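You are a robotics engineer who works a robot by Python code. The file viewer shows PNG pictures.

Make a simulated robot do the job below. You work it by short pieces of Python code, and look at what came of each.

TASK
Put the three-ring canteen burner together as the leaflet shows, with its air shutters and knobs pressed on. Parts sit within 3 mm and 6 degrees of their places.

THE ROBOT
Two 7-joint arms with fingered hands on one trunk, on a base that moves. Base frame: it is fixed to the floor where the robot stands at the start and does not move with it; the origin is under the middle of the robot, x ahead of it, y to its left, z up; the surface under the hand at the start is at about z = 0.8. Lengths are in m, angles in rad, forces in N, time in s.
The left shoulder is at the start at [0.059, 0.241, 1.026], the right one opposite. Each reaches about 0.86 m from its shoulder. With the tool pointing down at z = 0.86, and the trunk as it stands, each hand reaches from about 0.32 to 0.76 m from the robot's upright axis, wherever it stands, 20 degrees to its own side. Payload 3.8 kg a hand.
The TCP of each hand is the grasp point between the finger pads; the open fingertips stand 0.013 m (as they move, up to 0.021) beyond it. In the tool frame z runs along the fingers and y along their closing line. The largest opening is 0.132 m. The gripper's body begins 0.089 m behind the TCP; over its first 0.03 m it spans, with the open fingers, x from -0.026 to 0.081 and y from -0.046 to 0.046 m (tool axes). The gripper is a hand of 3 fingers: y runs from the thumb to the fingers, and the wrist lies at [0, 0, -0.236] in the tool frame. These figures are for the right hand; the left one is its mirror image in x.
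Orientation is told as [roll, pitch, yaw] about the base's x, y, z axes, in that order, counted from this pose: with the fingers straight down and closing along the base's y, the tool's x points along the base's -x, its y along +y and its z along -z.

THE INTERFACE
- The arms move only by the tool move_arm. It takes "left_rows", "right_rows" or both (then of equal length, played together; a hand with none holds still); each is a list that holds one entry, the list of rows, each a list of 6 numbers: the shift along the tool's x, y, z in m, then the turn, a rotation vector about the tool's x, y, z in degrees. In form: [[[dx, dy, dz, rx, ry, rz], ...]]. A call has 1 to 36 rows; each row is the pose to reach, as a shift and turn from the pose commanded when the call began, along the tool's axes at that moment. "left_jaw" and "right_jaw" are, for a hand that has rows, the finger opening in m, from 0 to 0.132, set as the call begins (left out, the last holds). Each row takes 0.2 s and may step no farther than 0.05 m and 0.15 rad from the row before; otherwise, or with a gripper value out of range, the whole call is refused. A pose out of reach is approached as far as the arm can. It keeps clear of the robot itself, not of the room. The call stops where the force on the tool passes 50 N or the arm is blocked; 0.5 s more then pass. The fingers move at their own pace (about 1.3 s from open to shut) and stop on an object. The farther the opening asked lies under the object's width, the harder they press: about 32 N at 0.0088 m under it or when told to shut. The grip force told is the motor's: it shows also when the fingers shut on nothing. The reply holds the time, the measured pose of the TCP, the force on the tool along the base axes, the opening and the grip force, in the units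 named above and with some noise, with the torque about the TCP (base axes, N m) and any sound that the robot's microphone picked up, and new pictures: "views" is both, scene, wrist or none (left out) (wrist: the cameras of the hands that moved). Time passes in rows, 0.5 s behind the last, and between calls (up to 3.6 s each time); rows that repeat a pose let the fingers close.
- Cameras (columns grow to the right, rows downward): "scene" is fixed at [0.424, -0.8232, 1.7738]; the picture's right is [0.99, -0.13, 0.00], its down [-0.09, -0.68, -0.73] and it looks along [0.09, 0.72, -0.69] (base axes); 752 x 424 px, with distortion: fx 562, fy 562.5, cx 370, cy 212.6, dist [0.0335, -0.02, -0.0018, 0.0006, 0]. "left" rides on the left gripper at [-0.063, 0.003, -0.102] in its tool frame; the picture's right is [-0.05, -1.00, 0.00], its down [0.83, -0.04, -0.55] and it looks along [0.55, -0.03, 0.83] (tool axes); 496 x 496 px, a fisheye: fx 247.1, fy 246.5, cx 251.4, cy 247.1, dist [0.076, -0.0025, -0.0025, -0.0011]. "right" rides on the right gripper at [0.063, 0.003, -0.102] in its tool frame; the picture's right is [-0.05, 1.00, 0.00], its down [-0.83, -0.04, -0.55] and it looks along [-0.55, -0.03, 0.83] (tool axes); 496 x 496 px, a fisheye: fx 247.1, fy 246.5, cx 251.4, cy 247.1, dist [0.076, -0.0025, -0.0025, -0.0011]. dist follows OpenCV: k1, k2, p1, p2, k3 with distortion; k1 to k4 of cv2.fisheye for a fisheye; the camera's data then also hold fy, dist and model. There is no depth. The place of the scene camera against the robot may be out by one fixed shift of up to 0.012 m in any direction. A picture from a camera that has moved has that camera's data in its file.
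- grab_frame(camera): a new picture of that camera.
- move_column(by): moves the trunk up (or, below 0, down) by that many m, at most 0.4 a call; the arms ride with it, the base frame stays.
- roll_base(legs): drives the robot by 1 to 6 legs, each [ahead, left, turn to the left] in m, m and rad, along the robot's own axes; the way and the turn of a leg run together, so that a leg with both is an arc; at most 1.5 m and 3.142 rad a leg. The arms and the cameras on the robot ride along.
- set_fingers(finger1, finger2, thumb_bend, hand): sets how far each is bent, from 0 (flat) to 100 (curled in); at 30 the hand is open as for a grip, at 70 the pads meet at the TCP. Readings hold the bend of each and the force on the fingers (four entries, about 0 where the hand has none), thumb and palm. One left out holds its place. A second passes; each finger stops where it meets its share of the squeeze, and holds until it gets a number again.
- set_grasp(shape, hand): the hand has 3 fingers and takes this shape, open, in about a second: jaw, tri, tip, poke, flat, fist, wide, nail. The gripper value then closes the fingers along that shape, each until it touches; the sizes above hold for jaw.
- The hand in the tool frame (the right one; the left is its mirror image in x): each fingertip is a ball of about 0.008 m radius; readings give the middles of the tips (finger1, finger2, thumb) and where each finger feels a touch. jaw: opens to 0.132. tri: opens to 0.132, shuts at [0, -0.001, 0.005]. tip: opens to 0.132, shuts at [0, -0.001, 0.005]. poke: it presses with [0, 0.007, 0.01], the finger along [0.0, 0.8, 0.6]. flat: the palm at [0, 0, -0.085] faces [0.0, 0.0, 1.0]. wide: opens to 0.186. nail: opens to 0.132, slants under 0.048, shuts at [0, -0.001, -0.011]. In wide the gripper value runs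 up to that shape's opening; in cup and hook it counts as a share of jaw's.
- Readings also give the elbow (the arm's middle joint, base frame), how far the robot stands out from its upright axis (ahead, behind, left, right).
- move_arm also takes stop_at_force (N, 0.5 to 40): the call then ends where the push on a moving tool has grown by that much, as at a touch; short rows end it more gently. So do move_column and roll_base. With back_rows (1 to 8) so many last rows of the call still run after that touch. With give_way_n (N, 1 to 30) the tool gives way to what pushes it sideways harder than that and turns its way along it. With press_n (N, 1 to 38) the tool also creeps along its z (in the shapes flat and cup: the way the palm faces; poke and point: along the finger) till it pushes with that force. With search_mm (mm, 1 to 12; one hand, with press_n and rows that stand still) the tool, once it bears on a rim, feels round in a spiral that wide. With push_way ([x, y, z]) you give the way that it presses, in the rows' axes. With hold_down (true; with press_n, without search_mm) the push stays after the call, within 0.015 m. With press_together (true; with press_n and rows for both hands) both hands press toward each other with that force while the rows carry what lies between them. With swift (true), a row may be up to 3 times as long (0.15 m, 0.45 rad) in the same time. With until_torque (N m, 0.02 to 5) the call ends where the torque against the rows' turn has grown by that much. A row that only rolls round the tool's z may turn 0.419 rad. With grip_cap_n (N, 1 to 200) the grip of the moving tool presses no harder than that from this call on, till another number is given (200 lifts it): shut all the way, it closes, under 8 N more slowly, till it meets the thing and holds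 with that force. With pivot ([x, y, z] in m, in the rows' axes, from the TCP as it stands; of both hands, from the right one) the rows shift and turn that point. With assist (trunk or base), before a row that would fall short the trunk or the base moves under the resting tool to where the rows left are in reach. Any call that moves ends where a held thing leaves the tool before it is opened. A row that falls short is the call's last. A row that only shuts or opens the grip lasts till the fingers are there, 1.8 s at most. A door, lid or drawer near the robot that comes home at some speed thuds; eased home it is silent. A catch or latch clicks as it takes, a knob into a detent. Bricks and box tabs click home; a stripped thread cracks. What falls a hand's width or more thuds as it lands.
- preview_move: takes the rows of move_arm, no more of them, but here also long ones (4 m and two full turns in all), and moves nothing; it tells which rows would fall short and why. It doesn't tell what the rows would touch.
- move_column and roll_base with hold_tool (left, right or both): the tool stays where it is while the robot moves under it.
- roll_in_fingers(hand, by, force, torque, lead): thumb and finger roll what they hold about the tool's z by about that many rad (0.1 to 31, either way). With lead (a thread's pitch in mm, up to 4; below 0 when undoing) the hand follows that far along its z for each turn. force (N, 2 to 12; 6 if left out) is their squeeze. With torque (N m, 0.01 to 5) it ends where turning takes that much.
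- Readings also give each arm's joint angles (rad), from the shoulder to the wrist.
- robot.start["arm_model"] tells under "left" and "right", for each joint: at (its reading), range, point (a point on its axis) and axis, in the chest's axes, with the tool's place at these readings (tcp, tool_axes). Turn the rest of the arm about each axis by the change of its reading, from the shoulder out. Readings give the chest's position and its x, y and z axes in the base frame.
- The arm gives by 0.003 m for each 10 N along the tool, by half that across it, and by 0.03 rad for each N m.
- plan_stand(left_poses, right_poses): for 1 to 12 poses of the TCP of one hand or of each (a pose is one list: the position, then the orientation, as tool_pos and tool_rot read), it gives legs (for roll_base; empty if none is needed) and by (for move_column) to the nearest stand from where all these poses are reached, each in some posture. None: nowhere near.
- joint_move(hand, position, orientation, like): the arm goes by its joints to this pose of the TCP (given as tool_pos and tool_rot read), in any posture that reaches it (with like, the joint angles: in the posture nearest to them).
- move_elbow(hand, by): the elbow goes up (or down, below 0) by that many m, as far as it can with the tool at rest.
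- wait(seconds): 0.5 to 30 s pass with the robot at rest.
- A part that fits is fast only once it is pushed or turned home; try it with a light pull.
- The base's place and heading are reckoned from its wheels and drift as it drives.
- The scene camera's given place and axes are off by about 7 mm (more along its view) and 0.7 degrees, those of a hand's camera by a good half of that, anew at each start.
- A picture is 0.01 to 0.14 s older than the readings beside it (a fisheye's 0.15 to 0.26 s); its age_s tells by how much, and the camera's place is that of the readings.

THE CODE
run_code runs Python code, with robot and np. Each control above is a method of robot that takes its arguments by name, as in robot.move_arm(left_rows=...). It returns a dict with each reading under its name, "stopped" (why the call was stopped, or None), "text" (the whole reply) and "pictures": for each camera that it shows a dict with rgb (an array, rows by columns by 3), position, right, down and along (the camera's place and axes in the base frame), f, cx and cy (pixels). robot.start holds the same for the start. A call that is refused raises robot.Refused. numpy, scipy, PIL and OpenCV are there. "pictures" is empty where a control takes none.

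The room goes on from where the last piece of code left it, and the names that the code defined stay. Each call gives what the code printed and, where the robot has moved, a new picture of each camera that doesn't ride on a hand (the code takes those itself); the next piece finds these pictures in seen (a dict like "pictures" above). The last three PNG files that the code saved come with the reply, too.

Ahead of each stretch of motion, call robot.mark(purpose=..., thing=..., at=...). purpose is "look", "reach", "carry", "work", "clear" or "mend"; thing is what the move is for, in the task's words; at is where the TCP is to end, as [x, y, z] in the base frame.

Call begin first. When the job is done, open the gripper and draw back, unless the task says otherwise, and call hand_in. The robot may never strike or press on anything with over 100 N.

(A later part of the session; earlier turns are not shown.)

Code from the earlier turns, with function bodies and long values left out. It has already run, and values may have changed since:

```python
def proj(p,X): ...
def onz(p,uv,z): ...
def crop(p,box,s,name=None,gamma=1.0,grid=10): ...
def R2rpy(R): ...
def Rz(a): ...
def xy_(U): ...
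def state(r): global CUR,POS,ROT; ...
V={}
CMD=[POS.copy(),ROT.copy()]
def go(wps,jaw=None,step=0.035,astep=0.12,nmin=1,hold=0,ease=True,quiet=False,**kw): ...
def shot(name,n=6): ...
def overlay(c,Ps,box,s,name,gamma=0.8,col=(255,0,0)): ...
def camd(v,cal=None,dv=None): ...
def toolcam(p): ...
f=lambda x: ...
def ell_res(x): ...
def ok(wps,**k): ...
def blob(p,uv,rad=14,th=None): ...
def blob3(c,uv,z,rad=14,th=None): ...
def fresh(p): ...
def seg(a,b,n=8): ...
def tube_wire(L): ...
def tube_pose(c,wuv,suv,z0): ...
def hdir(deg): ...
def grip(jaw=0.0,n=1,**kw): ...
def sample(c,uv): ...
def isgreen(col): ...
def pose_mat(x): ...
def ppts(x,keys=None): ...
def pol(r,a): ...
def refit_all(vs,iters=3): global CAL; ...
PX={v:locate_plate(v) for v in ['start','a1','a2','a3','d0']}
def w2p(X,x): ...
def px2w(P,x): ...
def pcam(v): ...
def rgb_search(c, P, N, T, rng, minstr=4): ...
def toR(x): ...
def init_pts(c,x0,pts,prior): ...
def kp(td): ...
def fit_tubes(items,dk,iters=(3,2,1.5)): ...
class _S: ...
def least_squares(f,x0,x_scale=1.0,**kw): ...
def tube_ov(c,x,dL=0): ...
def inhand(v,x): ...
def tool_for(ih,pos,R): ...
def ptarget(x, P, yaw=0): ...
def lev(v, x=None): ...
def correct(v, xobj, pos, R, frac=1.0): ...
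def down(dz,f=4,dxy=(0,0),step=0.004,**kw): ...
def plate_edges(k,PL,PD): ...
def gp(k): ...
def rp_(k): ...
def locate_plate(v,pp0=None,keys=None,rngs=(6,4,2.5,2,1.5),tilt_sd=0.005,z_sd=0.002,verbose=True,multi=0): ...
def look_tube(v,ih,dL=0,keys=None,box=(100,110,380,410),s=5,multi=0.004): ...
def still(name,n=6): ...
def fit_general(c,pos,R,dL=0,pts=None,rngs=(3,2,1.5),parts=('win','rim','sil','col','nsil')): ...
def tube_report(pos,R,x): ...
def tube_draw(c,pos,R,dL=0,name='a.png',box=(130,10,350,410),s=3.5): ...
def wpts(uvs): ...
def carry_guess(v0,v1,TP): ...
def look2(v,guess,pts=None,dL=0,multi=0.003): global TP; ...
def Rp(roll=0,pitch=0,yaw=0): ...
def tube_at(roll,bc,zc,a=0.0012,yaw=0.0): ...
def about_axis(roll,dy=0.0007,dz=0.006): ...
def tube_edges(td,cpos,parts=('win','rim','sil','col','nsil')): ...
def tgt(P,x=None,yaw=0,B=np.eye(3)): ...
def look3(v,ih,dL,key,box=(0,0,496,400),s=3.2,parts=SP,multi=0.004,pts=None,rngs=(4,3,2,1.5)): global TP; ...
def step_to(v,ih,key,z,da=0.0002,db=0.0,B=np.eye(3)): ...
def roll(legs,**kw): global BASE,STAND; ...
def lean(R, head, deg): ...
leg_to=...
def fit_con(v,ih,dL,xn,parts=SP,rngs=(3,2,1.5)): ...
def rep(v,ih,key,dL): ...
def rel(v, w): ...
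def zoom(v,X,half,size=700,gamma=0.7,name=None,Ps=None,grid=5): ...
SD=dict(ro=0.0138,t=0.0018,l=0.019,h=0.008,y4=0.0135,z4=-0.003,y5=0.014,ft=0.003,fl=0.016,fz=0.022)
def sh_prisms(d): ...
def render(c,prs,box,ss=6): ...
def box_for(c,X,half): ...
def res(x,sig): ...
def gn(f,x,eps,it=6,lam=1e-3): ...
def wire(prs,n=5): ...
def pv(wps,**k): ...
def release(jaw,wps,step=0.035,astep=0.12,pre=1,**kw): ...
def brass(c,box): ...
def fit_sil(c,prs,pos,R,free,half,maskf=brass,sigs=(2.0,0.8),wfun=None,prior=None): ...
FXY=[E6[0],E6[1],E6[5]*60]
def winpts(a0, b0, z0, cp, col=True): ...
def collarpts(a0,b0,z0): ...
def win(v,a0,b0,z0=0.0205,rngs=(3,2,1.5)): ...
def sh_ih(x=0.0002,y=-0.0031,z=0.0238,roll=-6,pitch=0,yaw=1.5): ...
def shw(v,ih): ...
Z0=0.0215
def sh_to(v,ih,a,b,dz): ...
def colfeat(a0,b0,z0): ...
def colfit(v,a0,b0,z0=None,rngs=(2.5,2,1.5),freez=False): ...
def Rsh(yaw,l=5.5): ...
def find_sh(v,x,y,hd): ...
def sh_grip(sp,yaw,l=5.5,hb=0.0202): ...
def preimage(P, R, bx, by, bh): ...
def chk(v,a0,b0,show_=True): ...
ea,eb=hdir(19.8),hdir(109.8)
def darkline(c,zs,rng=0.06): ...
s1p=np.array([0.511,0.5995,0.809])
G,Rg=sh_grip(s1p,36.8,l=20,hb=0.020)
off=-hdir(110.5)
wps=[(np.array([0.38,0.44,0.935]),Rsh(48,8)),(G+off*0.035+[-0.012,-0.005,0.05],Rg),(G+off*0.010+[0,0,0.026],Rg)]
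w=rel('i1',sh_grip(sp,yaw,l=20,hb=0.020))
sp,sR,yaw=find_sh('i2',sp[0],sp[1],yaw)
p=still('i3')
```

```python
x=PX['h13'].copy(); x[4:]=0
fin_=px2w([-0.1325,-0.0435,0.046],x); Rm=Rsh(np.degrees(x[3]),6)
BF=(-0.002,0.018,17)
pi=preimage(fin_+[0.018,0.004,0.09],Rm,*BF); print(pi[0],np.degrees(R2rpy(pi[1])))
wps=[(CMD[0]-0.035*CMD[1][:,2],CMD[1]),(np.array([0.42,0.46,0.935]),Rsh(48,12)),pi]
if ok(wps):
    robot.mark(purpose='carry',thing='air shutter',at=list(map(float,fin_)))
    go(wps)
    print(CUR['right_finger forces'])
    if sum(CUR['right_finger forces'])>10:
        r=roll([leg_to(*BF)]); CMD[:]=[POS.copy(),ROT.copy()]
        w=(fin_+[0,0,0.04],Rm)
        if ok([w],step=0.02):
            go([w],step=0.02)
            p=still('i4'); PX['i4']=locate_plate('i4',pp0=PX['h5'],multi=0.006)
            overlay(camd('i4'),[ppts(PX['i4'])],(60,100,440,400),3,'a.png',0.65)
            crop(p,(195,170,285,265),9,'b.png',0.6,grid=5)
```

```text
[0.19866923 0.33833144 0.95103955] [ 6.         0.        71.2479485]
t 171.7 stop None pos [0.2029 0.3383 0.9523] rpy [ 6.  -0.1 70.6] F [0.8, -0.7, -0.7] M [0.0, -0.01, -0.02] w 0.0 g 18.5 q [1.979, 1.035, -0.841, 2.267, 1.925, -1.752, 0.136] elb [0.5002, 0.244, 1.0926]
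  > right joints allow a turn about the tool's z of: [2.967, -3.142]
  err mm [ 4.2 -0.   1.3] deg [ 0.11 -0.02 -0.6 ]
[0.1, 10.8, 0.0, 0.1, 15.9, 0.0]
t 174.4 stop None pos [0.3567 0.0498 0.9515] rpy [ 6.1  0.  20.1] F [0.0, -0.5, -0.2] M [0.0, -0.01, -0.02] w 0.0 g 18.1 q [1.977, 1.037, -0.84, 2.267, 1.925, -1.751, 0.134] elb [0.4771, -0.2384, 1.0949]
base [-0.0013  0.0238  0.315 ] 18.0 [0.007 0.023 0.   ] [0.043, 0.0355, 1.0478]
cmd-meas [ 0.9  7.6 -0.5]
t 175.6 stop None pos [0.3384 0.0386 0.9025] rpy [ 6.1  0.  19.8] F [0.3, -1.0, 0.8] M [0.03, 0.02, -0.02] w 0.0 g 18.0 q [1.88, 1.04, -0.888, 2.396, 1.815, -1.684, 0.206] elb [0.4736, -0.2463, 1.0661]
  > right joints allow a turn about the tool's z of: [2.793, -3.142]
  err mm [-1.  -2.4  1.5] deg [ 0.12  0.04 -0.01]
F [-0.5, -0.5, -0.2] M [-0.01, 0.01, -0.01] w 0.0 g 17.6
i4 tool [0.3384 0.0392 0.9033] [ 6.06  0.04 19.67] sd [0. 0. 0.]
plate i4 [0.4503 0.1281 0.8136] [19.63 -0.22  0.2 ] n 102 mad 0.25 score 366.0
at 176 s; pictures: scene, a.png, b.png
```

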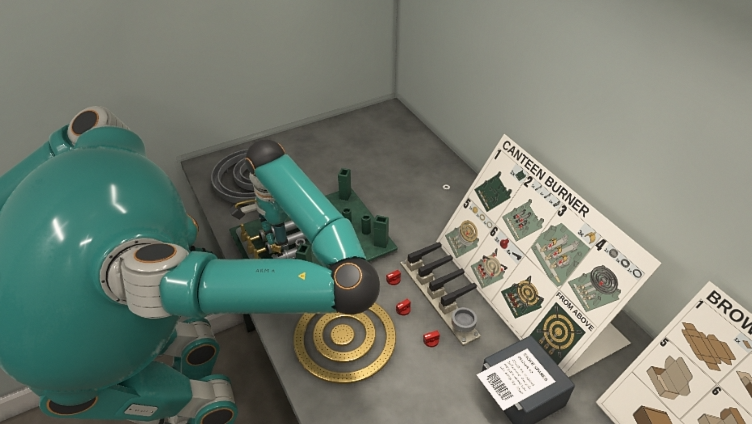

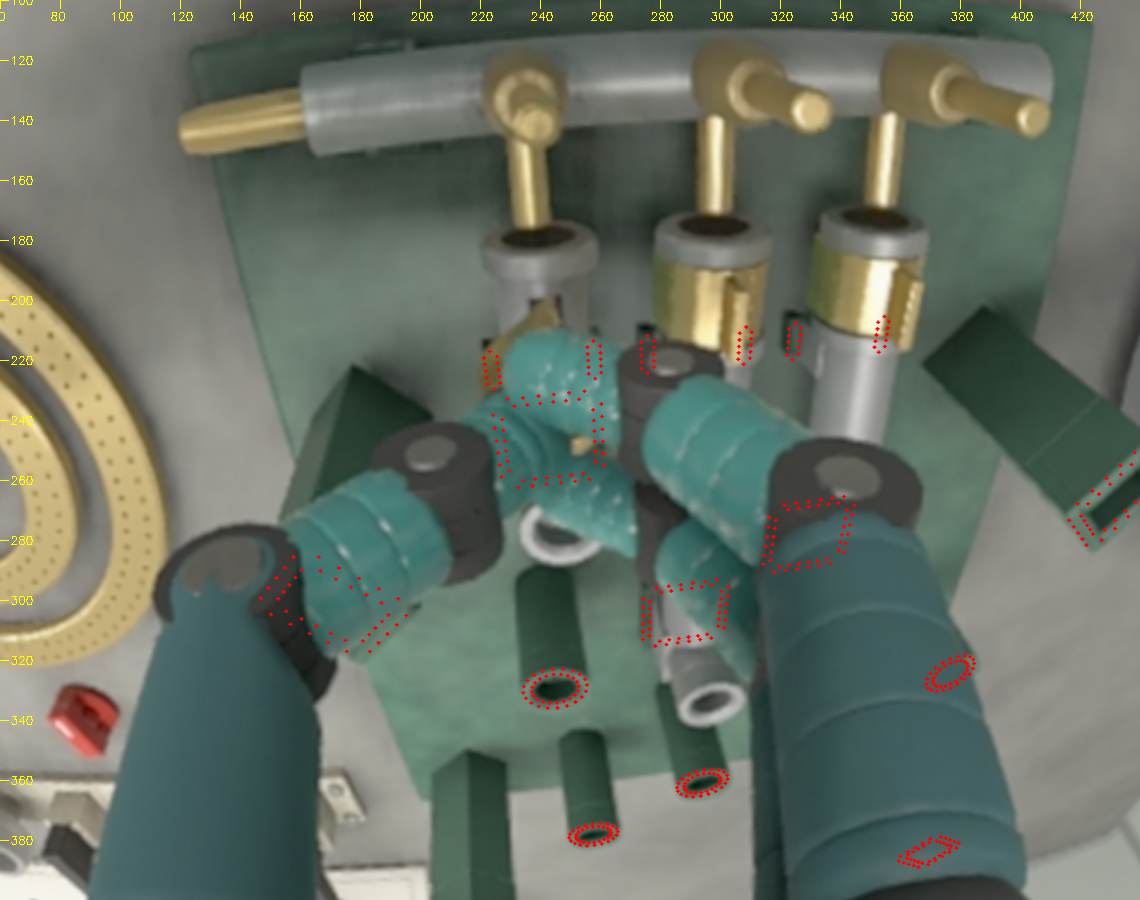

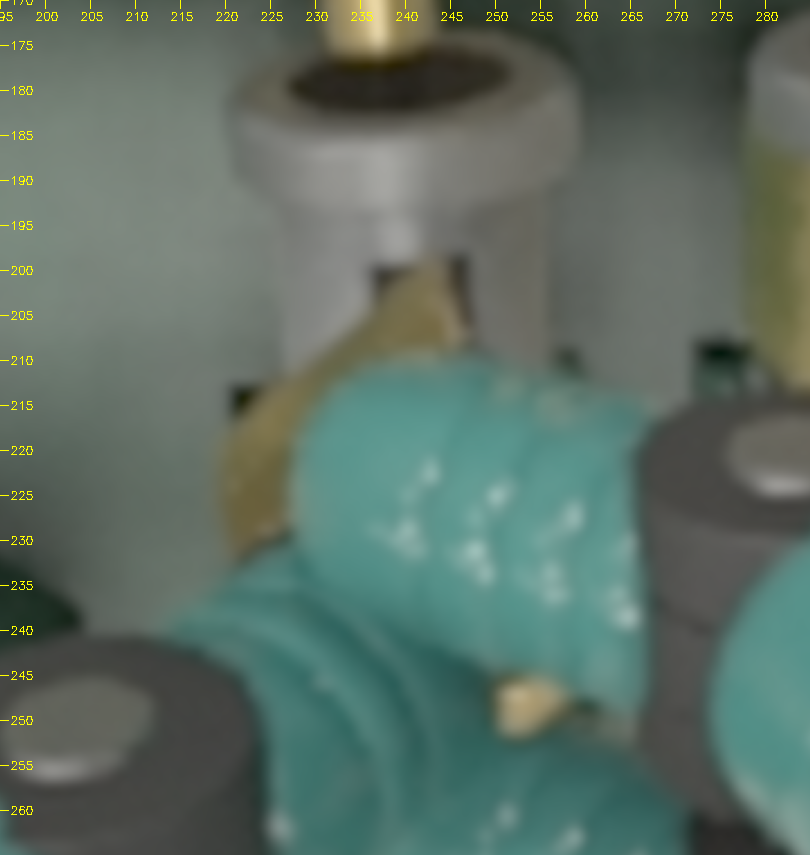

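```python
print(CUR['right_fingertips'],CUR['right_touch'],CUR['right_finger forces'])
p=V['i4']; tc=toolcam(p); tips=np.array(CUR['right_fingertips'])
def ihx(x): return sh_ih(x[0],x[1],x[2],*np.degrees(x[3:]))
Pm=np.array([[-SD['l']/2,-SD['y5']+0.0005,-SD['h']],[-SD['fl']/2,0,SD['fz']],[SD['l']/2,-SD['y5'],-SD['h']]]); U=np.array([(243.3,198.7),(254,247.5),(219.7,219.5)])
def f(x):
    t,R=ihx(x); r=(proj(tc,Pm@R.T+t)-U).ravel()
    d2=(R.T@(tips[1]-t)); dt=(R.T@(tips[2]-t))
    return np.r_[r,(d2[1]-0.0072)*1000,(dt[1]+0.0072)*1000,(d2[2]-dt[2])*400,((d2[2]+dt[2])/2-0.0198)*500]
s=least_squares(f,[-0.005,-0.003,0.024,-0.1,0,-0.8],x_scale=0.001); print((s.x[:3]*1000).round(1),np.degrees(s.x[3:]).round(1),s.fun.round(1))
IHt=ihx(s.x); print(IHt[1].T@(tips[1]-IHt[0]),IHt[1].T@(tips[2]-IHt[0]))
overlay(camd('i4'),[shw('i4',IHt)],(195,180,285,275),9,'a.png',0.6)
c=pcam('i4'); print('plate edge',[onz(c,u,0.004).round(4) for u in [(124,117),(158,268),(200,365)]])
```

```text
[[0.0118, 0.0013, 0.0029], [-0.012, 0.0044, 0.0036], [0.0004, -0.0038, 0.0025]] [None, [-0.0086, 0.0011, 0.0038], [-0.0017, -0.0009, 0.0036]] [0.0, 11.1, 0.0, 0.0, 17.0, 0.1]
[-2.9  0.7 24.3] [ -3.4   8.8 -46.9] [-0.6  0.7  0.5  0.2  0.5 -0.5  0.7  0.5  0.1  0.8]
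[0.00029801 0.00792906 0.02149288] [-0.00231427 -0.00674614  0.0213366 ]
plate edge [array([-0.2036, -0.1225,  0.004 ]), array([-0.0661, -0.1279,  0.004 ]), array([ 0.1147, -0.1215,  0.004 ])]
at 176 s; pictures: a.png
```

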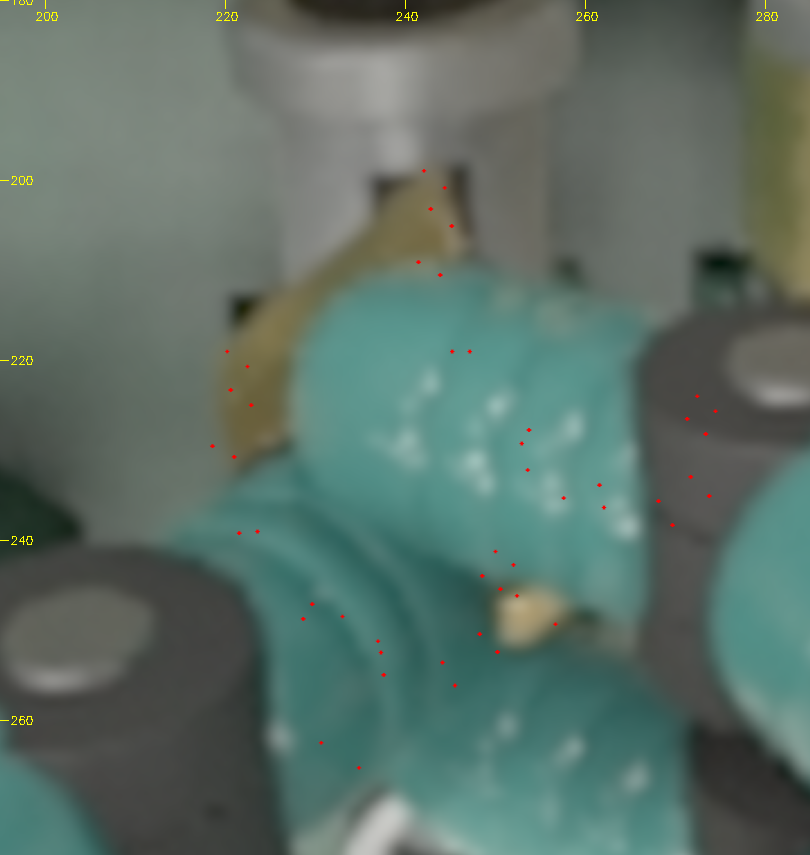

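```python
fresh(V['i4']); x=PX['i4'].copy(); x[4:]=0; PX['i4f']=x
IHu=sh_ih(-0.0029,0.0007,0.0243,-3.4,6,-47)
def at(a,b,z): return tool_for(IHu,*tgt([a,b,z],x))
wd=at(0.025,-0.092,0.0045+SD['h']+0.006); print(wd[0],np.degrees(R2rpy(wd[1])))
mid=at(-0.06,-0.065,0.095); mid=(mid[0],Rz(np.radians(-25))@mid[1])
wps=[mid,at(0.02,-0.091,0.055),wd]
if ok(wps,step=0.028):
    robot.mark(purpose='mend',thing='air shutter',at=list(map(float,wd[0]-[0,0,0.006])))
    go(wps,step=0.028)
    r=down(0.011,f=2.5,step=0.003)
    print(CUR['right_finger forces'],(w2p(POS+ROT@IHu[0],x)*1000).round(1))
    p=shot('i5'); crop(p,(170,160,320,300),6,'a.png',0.6,grid=10)
```

```text
[0.50237153 0.04469585 0.85440936] [-2.06902581 -6.57690316 66.57249944]
t 178.5 stop None pos [0.5031 0.0457 0.8518] rpy [-2.5 -6.6 66.6] F [-0.1, -0.3, 0.1] M [0.01, -0.01, 0.0] w 0.0 g 18.2 q [1.761, 1.096, -0.995, 2.012, 1.511, -1.644, -1.119] elb [0.4693, -0.269, 1.0417]
  > right joints allow a turn about the tool's z of: [4.189, -1.745]
  err mm [ 0.7  1.  -2.6] deg [-0.14 -0.36  0.02]
t 179.6 stop stopped in row 3 (right hand): the force on the tool changed by as much as was asked; the commanded pose now lies on the row's line, as far along as the tool got pos [0.5036 0.0458 0.8507] rpy [-2.5 -6.6 66.6] F [-0.2, 0.7, 1.3] M [0.04, -0.03, 0.02] w 0.0 g 17.7 q [1.758, 1.094, -0.995, 2.011, 1.506, -1.642, -1.119] elb [0.4696, -0.2689, 1.0376]
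  > right joints allow a turn about the tool's z of: [4.189, -1.745]
  > stopped in row 3 (right hand): the force on the tool changed by as much as was asked; the commanded pose now lies on the row's line, as far along as the tool got
[0.1, 13.3, 0.0, 0.1, 19.8, 0.1] [ 26.6 -91.5  13.3]
i5 tool [0.502  0.0449 0.8492] [-2.45 -6.43 66.51] sd [0. 0. 0.]
at 180 s; pictures: scene, a.png
```

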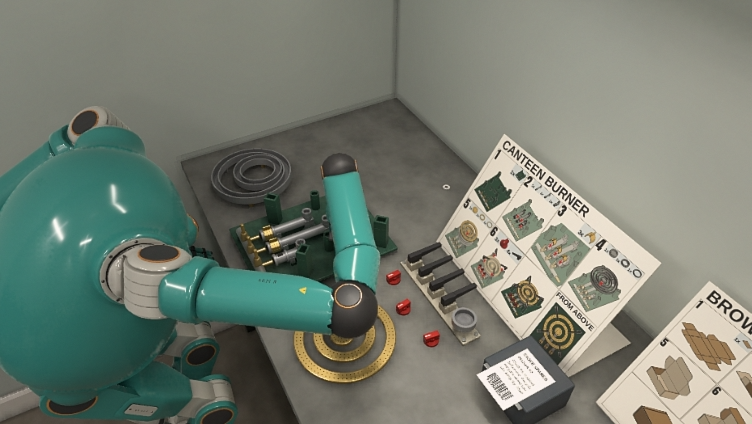

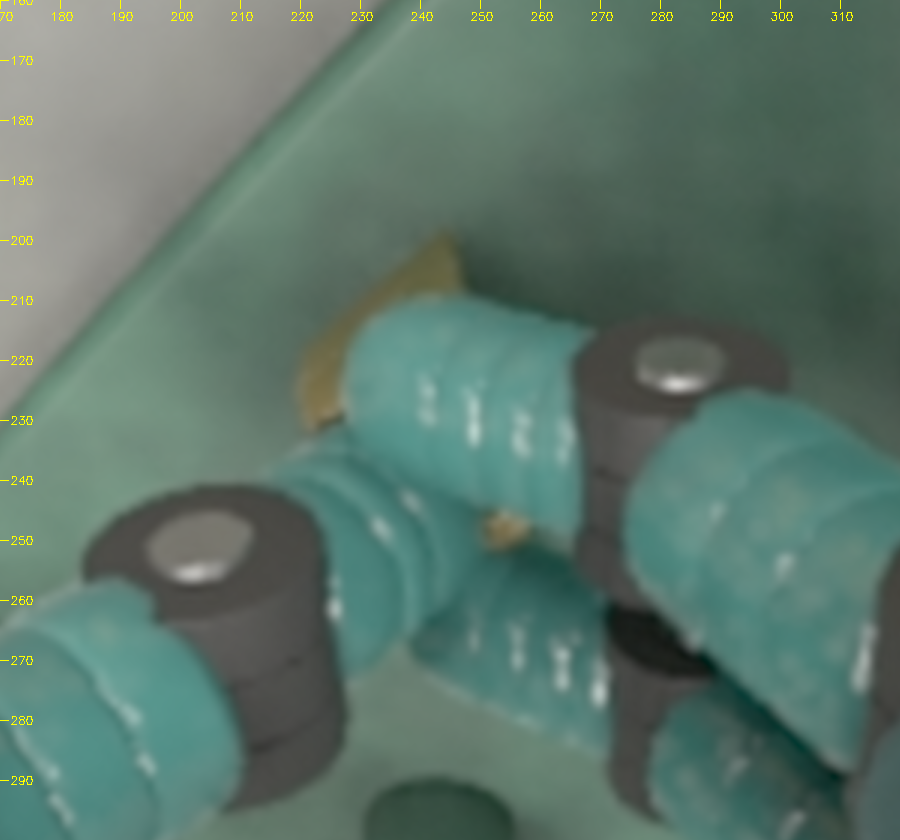

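```python
p=V['i5']; sp=p['tp']+p['tR']@IHu[0]; sp[2]=x[2]+0.0048+SD['h']
G,Rg=sh_grip(sp,19.6,hb=0.0205)
fresh(p)
release(0.022,[(CMD[0]+[0,0,0.012],CMD[1]),(G+[0,0,0.016],Rg)],step=0.01,astep=0.14)
p=still('i6'); c=camd('i6')
def brass_g(c,box):
    I=c['rgb'][box[1]:box[3],box[0]:box[2]].astype(np.float32); s=(I[...,0]-I[...,2])/(I[...,0]+8)
    teal=(I[...,2]-I[...,0])/(I[...,2]+8)
    return np.clip((s-0.05)/0.27,0,1),teal-0.08
sp2,sR=fit_sil(c,sh_prisms(SD),sp,Rz(np.radians(19.6)),FXY,0.03,maskf=brass_g,sigs=(3,2,0.8)); yaw=np.degrees(np.arctan2(sR[1,0],sR[0,0]))
print(sp2,yaw,(p['tR'].T@(sp2-p['tp'])*1000).round(1))
zoom('i6',sp2+[0,0,0.014],0.03,800,name='a.png',Ps=wire(sh_prisms(SD))@sR.T+sp2);
```

```text
t 182.7 stop None pos [0.507  0.0515 0.8669] rpy [ 5.7  0.1 20.1] F [0.4, 0.0, 0.5] M [-0.03, -0.02, -0.03] w 0.0235 g 0.1 q [1.773, 1.061, -0.951, 1.878, 1.63, -1.691, -0.393] elb [0.4698, -0.2579, 1.039]
  > right joints allow a turn about the tool's z of: [3.316, -2.618]
F [-0.5, -0.5, 0.3] M [-0.02, -0.03, 0.01] w 0.0235 g 0.0
i6 tool [0.505  0.0517 0.8671] [ 5.74  0.3  19.98] sd [0. 0. 0.]
sil rms 4.19
[0.50444424 0.05110637 0.82489207] 12.947084629028652 [ 0.5 -4.6 41.9]
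at 183 s; pictures: scene, a.png
```

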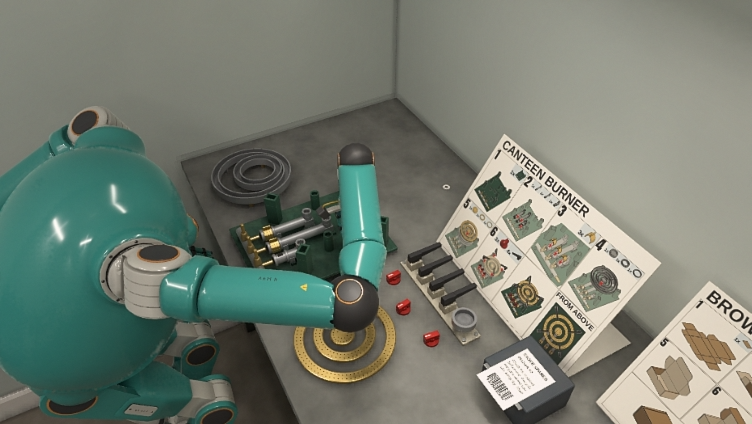

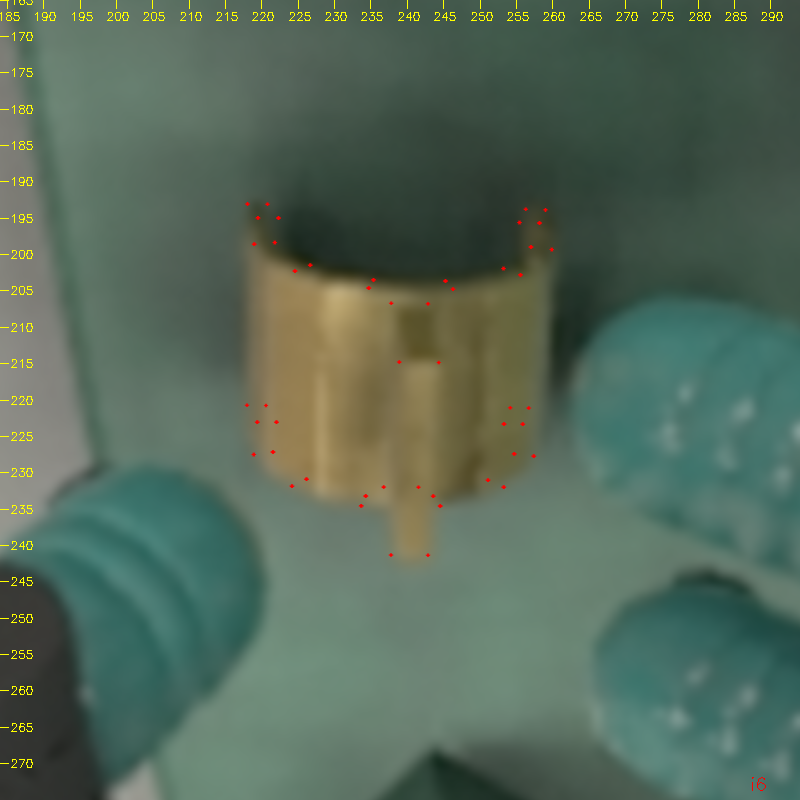

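```python
G,Rg=sh_grip(sp2+0.0004*hdir(yaw),yaw,hb=0.0203)
w=rel('i6',(G,Rg)); print(w[0]-CMD[0])
robot.mark(purpose='reach',thing='air shutter',at=list(map(float,G)))
go([w],jaw=0.011,step=0.008,stop_at_force=3)
p=still('i7'); c=camd('i7')
sp3,sR=fit_sil(c,sh_prisms(SD),sp2,sR,FXY,0.03,maskf=brass_g); yaw=np.degrees(np.arctan2(sR[1,0],sR[0,0]))
print(sp3,yaw,(p['tR'].T@(sp3-p['tp'])*1000).round(1))
zoom('i7',sp3+[0,0,0.014],0.028,800,name='a.png',Ps=wire(sh_prisms(SD))@sR.T+sp3);
```

```text
[-0.00019286 -0.00058164 -0.01717314]
t 184.4 stop None pos [0.5064 0.0488 0.8504] rpy [ 5.5 -0.1 13. ] F [0.1, 0.0, -0.1] M [-0.02, -0.01, 0.0] w 0.0115 g 0.1 q [1.761, 1.072, -0.986, 1.904, 1.599, -1.646, -0.26] elb [0.4729, -0.2627, 1.0355]
  > right joints allow a turn about the tool's z of: [3.142, -2.618]
  err mm [ 2.1 -0.5  1.5] deg [0.19 0.24 0.44]
F [-0.4, -1.3, -0.4] M [-0.01, 0.0, -0.01] w 0.0115 g 0.2
i7 tool [0.5043 0.051  0.8505] [ 5.61 -0.09 12.94] sd [0. 0. 0.]
sil rms 4.8
[0.50436254 0.05081912 0.82489207] 13.610731308881784 [-0.  -2.7 25.5]
at 185 s; pictures: scene, a.png
```

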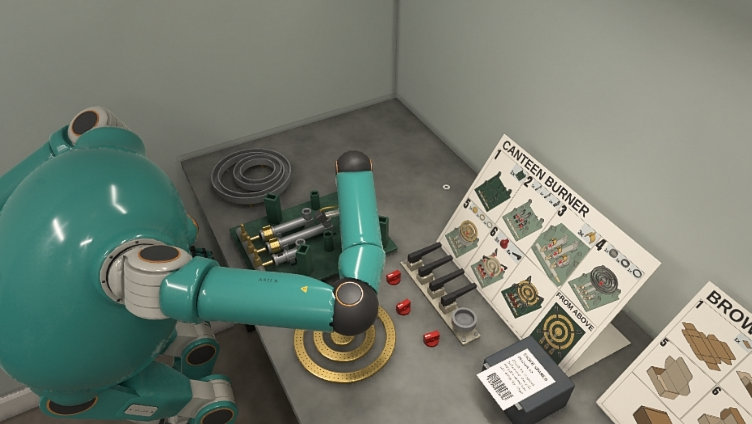

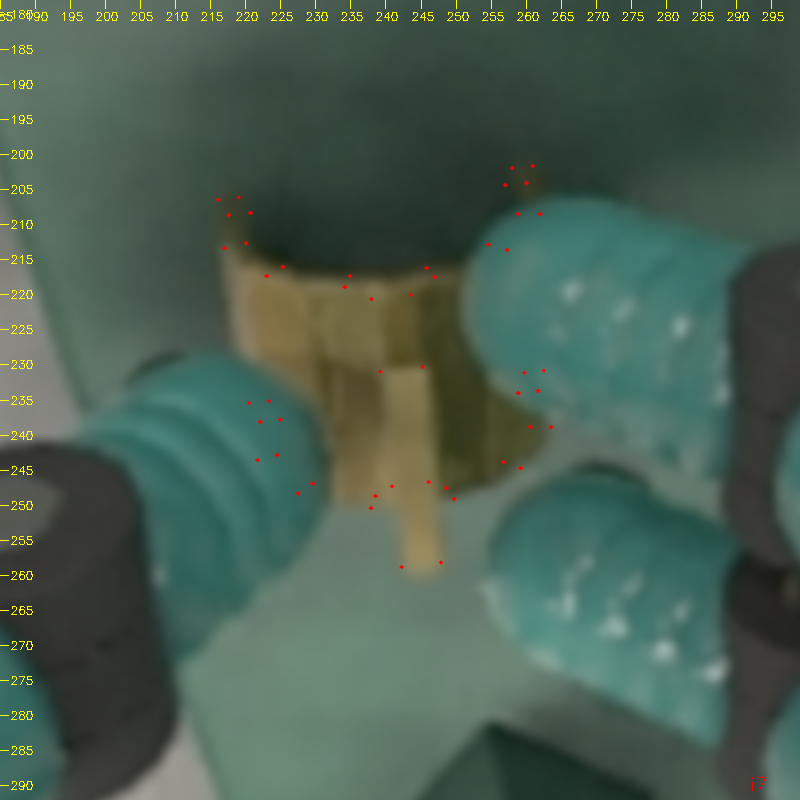

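```python
yc=colfit('i4',-0.1328,-0.0435)
r=grip(0.0,grip_cap_n=15,n=3)
IHs=sh_ih(x=0.0002,y=-0.0026,z=0.0248,roll=-5.5,yaw=1.5)
def at(a,b,z): return tool_for(IHs,*tgt([a,b,z],PX['i4']))
wd=at(yc[0],yc[1],Z0+0.022)
wps=[(CMD[0]+[0,0,0.04],CMD[1]),at(-0.055,-0.062,0.088),at(yc[0]+0.004,yc[1],0.072),wd]
if ok(wps,step=0.028):
    robot.mark(purpose='carry',thing='air shutter',at=list(map(float,wd[0]-[0,0,0.022])))
    go(wps,step=0.028)
    p=still('i8'); PX['i8']=PX['i4'].copy(); print(CUR['right_finger forces'])
    for v in ('i4','i8'): colfit(v,-0.132,0.0); colfit(v,-0.132,0.044)
    y=chk('i8',yc[0],yc[1])
```

```text
collar i4 [-133.8  -43.    21.5] 40 0.2
t 186.2 stop None pos [0.5064 0.0488 0.8504] rpy [ 5.5 -0.1 13. ] F [-0.1, 0.1, 0.4] M [0.0, 0.0, 0.01] w 0.0003 g 14.9 q [1.761, 1.072, -0.986, 1.904, 1.599, -1.646, -0.262] elb [0.4729, -0.2627, 1.0355]
  > right joints allow a turn about the tool's z of: [3.142, -2.618]
  tips [[0.0121, 0.0064, 0.0054], [-0.0126, 0.0059, 0.0056], [-0.0004, -0.008, 0.0033]] [6.4, 5.9, 0.0, 0.0, 12.3, 0.0]
t 188.6 stop None pos [0.3406 0.0429 0.8837] rpy [ 5.9  0.1 18.6] F [0.2, -0.9, -0.3] M [-0.01, -0.01, 0.03] w 0.0 g 10.6 q [1.848, 1.026, -0.93, 2.4, 1.752, -1.665, 0.22] elb [0.4739, -0.2413, 1.0551]
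  > right joints allow a turn about the tool's z of: [2.793, -3.142]
  err mm [ 1.5 -0.2  1. ] deg [0.39 0.1  0.48]
F [-0.1, -0.3, -0.5] M [0.01, -0.02, 0.0] w 0.0 g 11.0
i8 tool [0.3401 0.0424 0.8849] [ 5.96  0.12 18.54] sd [0. 0. 0.]
[4.9, 4.5, 0.0, 0.0, 9.2, 0.0]
collar i4 [-133.1    0.4   21.5] 39 0.25
collar i4 [-132.9   44.3   21.5] 33 0.39
collar i8 [-1.334e+02 -1.000e-01  2.150e+01] 37 0.4
collar i8 [-133.3   44.3   21.5] 31 0.27
collar i8 [-133.8  -43.3   21.5] 39 0.41
shutter [-133.1  -43.8   45.7] rel [ 0.7 -0.5 24.2]
at 189 s; pictures: scene, a.png
```

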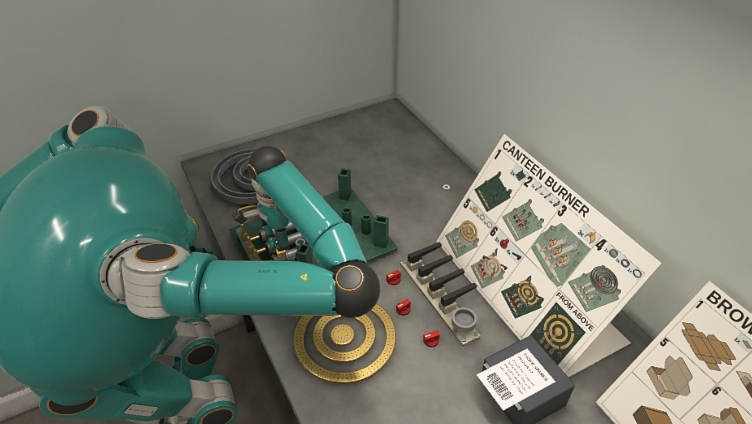

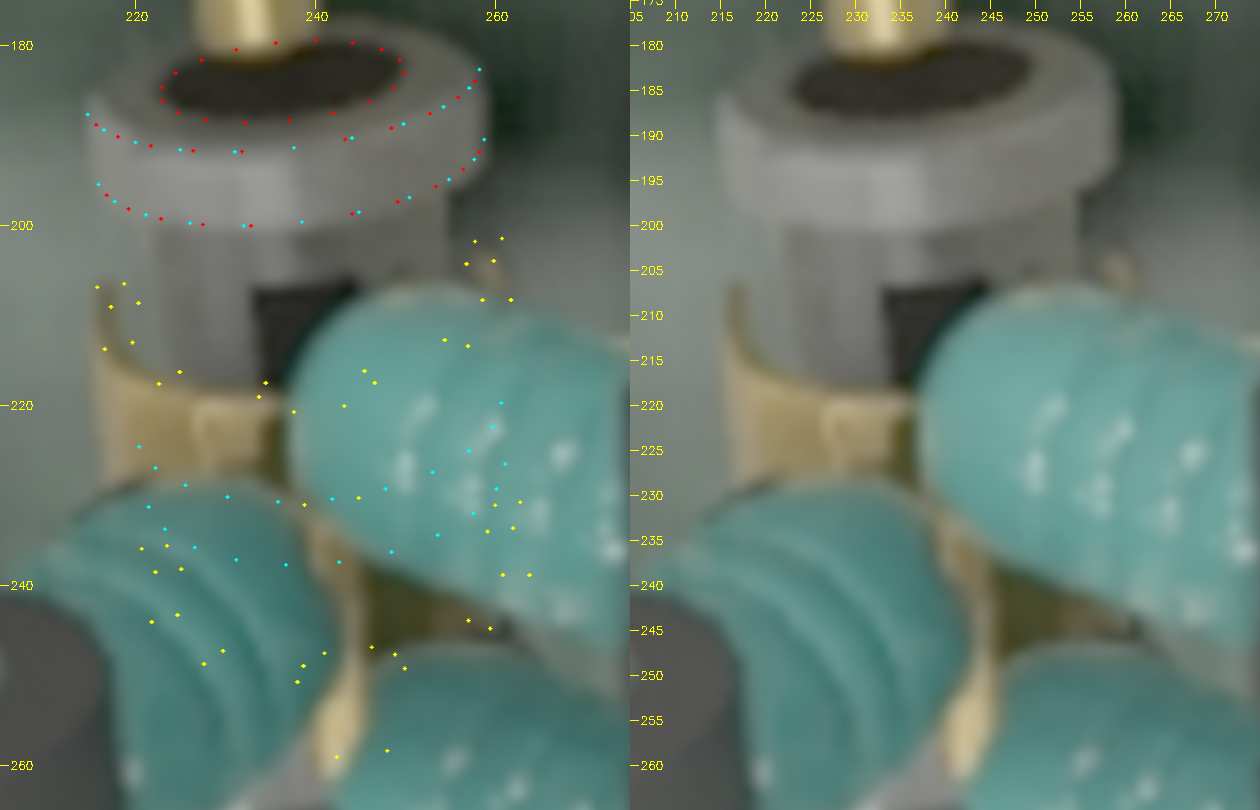

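```python
IHs=sh_ih(x=-0.0001,y=-0.0028,z=0.0247,roll=-5.5,yaw=-0.8)
w=sh_to('i8',IHs,y[0]-0.00025,y[1]-0.0002,0.0165); print(w[0]-CMD[0])
go([w],step=0.005,stop_at_force=3)
p=still('i9'); PX['i9']=PX['i4'].copy(); y=chk('i9',y[0],y[1])
```

```text
[-0.0015637   0.00018252 -0.00774696]
t 190.0 stop None pos [0.3394 0.0434 0.8764] rpy [ 5.4 -0.1 20.3] F [-0.2, 0.3, 0.4] M [-0.02, 0.03, 0.0] w 0.0 g 10.6 q [1.84, 1.014, -0.946, 2.405, 1.731, -1.667, 0.201] elb [0.4761, -0.2391, 1.0504]
  > right joints allow a turn about the tool's z of: [2.793, -3.142]
  err mm [1.9 0.1 1.4] deg [0.34 0.06 0.32]
F [-0.7, 0.4, 0.7] M [0.03, 0.03, 0.02] w 0.0 g 10.5
i9 tool [0.3387 0.043  0.8758] [ 5.470e+00 -2.000e-02  2.029e+01] sd [0. 0. 0.]
collar i9 [-133.7  -42.8   21.5] 37 0.41
shutter [-133.8  -43.2   36.6] rel [-0.1 -0.4 15.1]
at 191 s; pictures: scene, a.png
```

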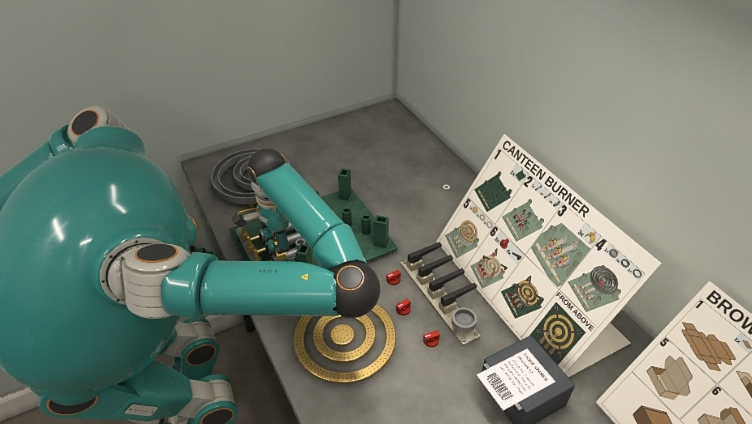

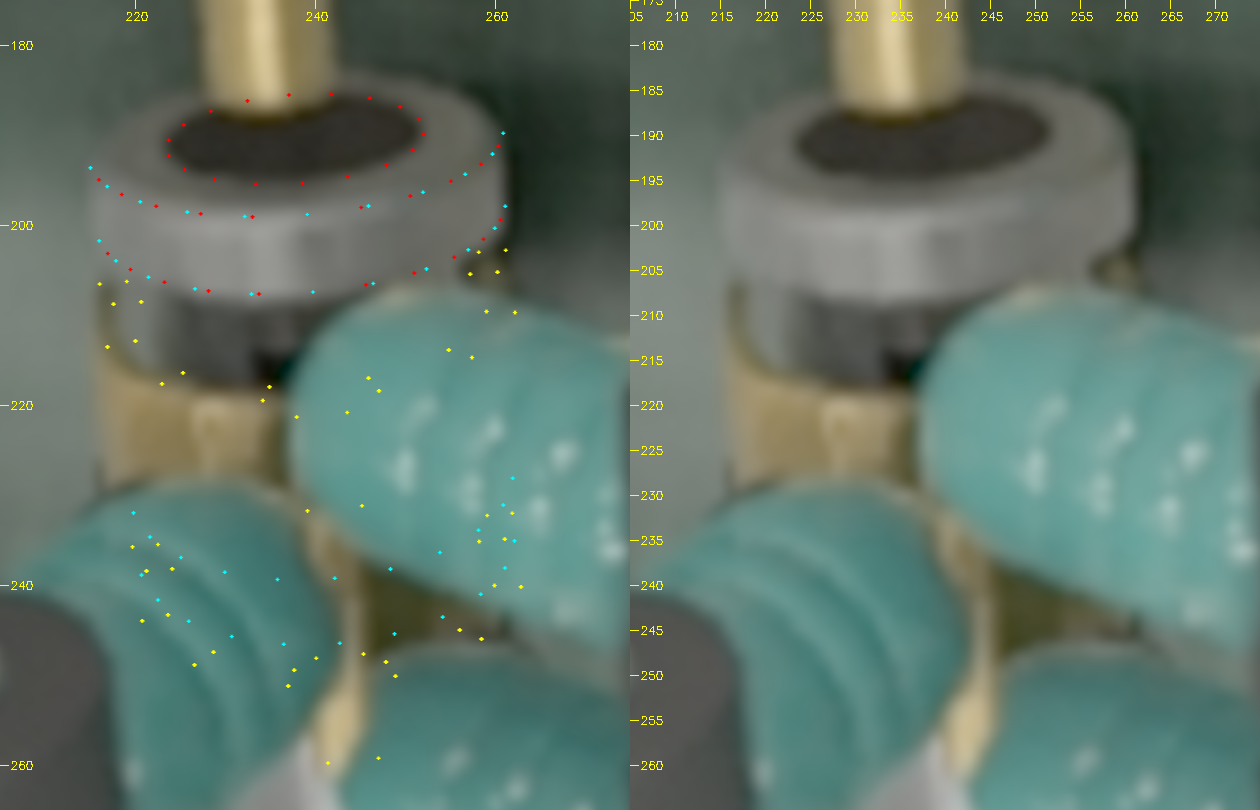

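```python
w2=(CMD[0]-ea*0.0002+[0,0,-0.018],CMD[1])
robot.mark(purpose='work',thing='air shutter',at=list(map(float,w2[0])))
r=go([w2],step=0.004,ease=False,stop_at_force=8)
print('shutter',(w2p(POS+ROT@IHs[0],PX['i4'])*1000).round(1),CUR['right_finger forces'])
p=shot('i10'); PX['i10']=PX['i4'].copy(); y=chk('i10',y[0],y[1])
```

```text
t 192.0 stop None pos [0.3388 0.0442 0.8608] rpy [ 5.4 -0.1 20.3] F [-1.7, 0.8, 4.8] M [0.06, -0.05, -0.04] w 0.0005 g 15.0 q [1.805, 1.009, -0.969, 2.417, 1.681, -1.651, 0.199] elb [0.4773, -0.2429, 1.0419]
  > right joints allow a turn about the tool's z of: [2.793, -3.142]
  err mm [1.5 1.  3.8] deg [0.4  0.08 0.26]
shutter [-133.2  -42.    21.6] [6.6, 10.4, 0.0, 0.0, 11.8, 0.1]
i10 tool [0.3384 0.0431 0.8602] [ 5.52 -0.08 20.27] sd [0. 0. 0.]
collar i10 [-134.4  -43.4   21.5] 29 0.33
shutter [-134.   -42.9   21. ] rel [ 0.4  0.5 -0.5]
at 192 s; pictures: scene, a.png
```

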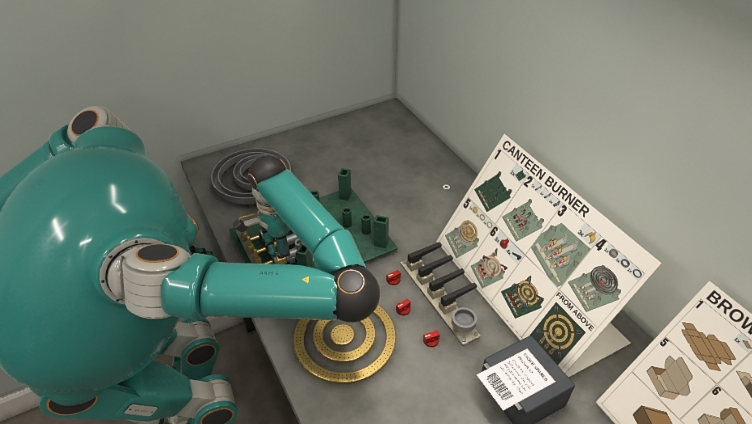

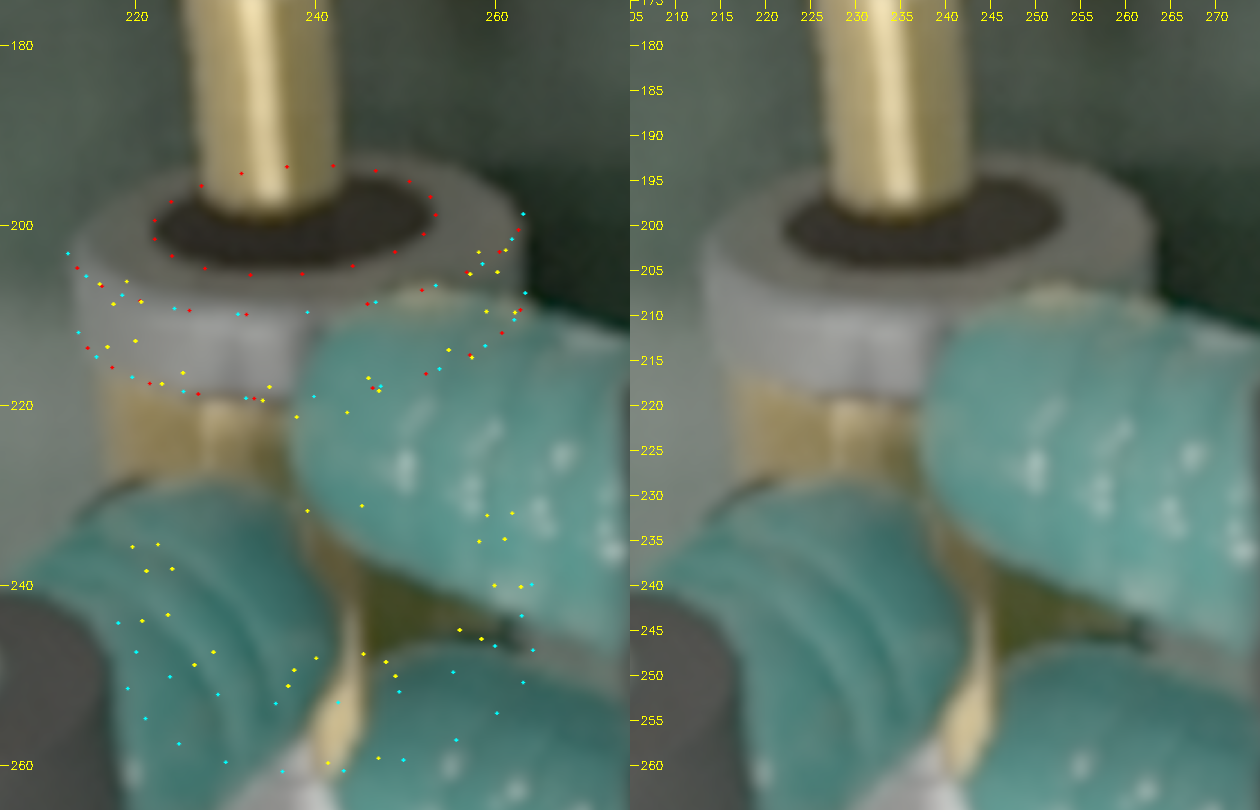

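```python
r=down(0.005,f=9,step=0.003)
print('shutter',(w2p(POS+ROT@IHs[0],PX['i4'])*1000).round(1),CUR['right_finger forces'],CUR['right_touch'])
p=shot('i11'); PX['i11']=PX['i4'].copy(); y=chk('i11',y[0],y[1])
```

```text
t 193.2 stop stopped in row 2 (right hand): the force on the tool changed by as much as was asked; the commanded pose now lies on the row's line, as far along as the tool got pos [0.3391 0.0445 0.8609] rpy [ 5.6 -0.4 20.3] F [-1.0, -0.7, 2.6] M [0.03, -0.01, -0.01] w 0.0004 g 14.7 q [1.805, 1.011, -0.967, 2.423, 1.674, -1.649, 0.201] elb [0.4773, -0.2429, 1.0419]
  > right joints allow a turn about the tool's z of: [2.793, -3.142]
  > heard: snap
  > stopped in row 2 (right hand): the force on the tool changed by as much as was asked; the commanded pose now lies on the row's line, as far along as the tool got
shutter [-132.7  -41.8   21.7] [9.2, 8.1, 0.0, 0.0, 13.6, 0.0] [[0.008, 0.0022, 0.0061], [-0.012, 0.0024, 0.0068], [-0.0016, -0.0019, 0.0041]]
i11 tool [0.3362 0.0453 0.8618] [ 5.73 -0.38 20.38] sd [0. 0. 0.]
collar i11 [-134.9  -44.5   21.5] 17 0.88
shutter [-135.2  -40.    22.7] rel [-0.3  4.6  1.2]
at 193 s; pictures: scene, a.png
```

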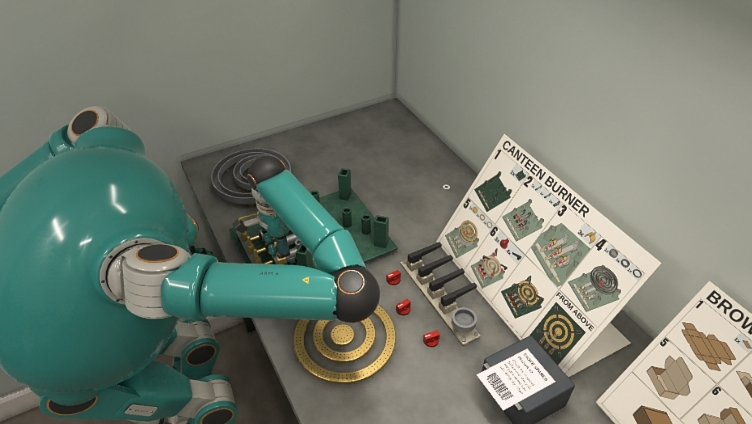

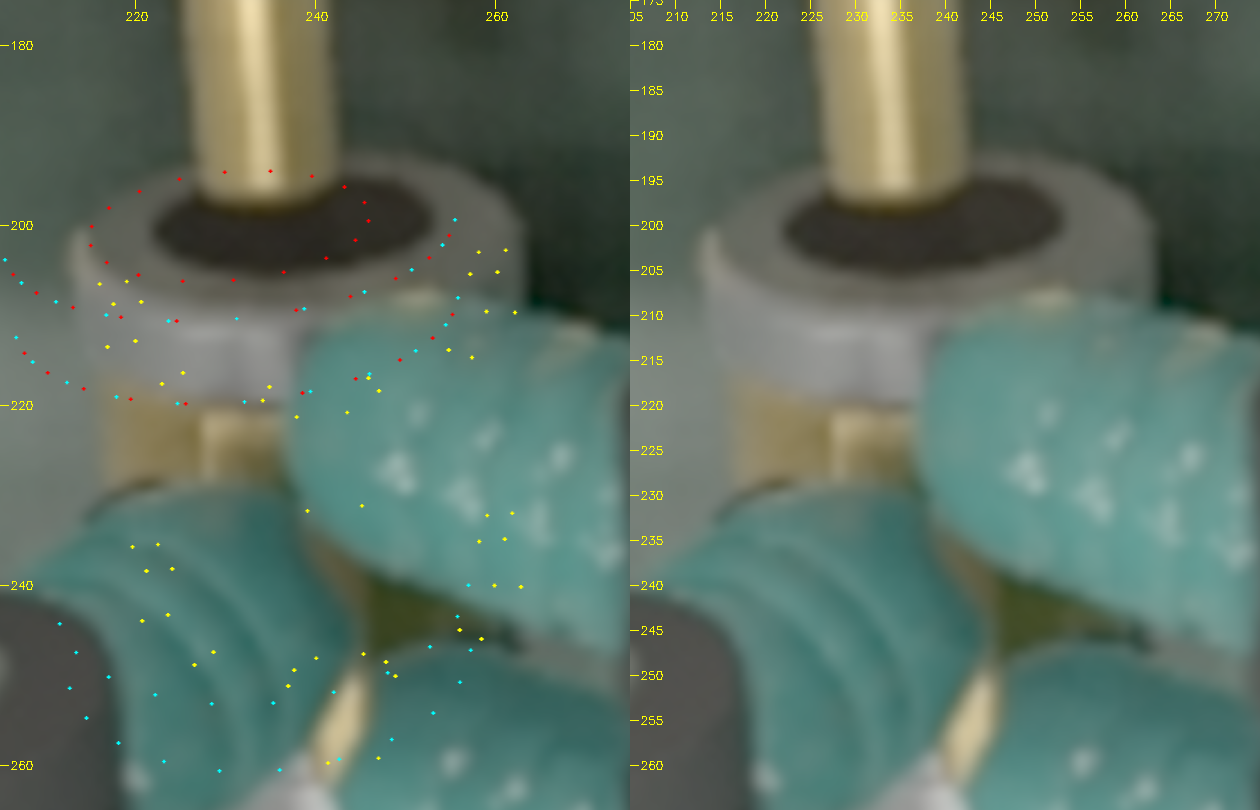

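```python
xx=PX['i4']; Rk=Rsh(19.6,5.5)
th_off=np.array([0,-0.0135,0.004])
tgt_=px2w([-0.1315,0.0002,Z0+0.0235+0.008+0.006],xx)-Rk@th_off
CMD[0]=V['i10']['tp'].copy()+[0,0,0.0003]
robot.mark(purpose='work',thing='air shutter',at=list(map(float,tgt_-[0,0,0.006])))
release(0.010,[(CMD[0]+[0,0,0.019],CMD[1]),((CMD[0]+tgt_)/2+[0,0,0.014],Rk),(tgt_,Rk)],step=0.018)
p=still('j1'); PX['j1']=xx.copy()
yM=colfit('j1',-0.133,0.0); yR=colfit('j1',-0.134,-0.043)
tb=w2p(p['tp']+p['tR']@np.array(CUR['right_fingertips'][2]),xx); print('thumb',(tb*1000).round(1))
Ps=[]
for yy in (yM,yR):
    pos,R=tgt([yy[0]+0.0004,yy[1],Z0],xx); Ps.append(wire(sh_prisms(SD))@R.T+pos)
overlay(camd('j1'),[np.vstack(Ps)],(110,150,340,290),5.5,'a.png',0.6);
```

```text
t 195.4 stop None pos [0.3241 0.0981 0.8773] rpy [ 5.2  0.6 19.7] F [0.0, -0.4, 0.0] M [0.0, 0.02, -0.02] w 0.0111 g 0.1 q [1.916, 0.813, -1.011, 2.283, 1.695, -1.684, 0.298] elb [0.483, -0.1748, 1.0497]
  > right joints allow a turn about the tool's z of: [2.793, -3.316]
F [-0.8, 0.7, 0.0] M [0.03, -0.01, 0.01] w 0.0111 g 0.1
j1 tool [0.3226 0.0969 0.8786] [ 5.25  0.55 19.62] sd [0. 0. 0.]
collar j1 [-133.1   -0.7   21.5] 37 0.52
collar j1 [-133.2  -43.9   21.5] 39 0.36
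thumb [-131.4   -0.2   59. ]
at 196 s; pictures: scene, a.png
```

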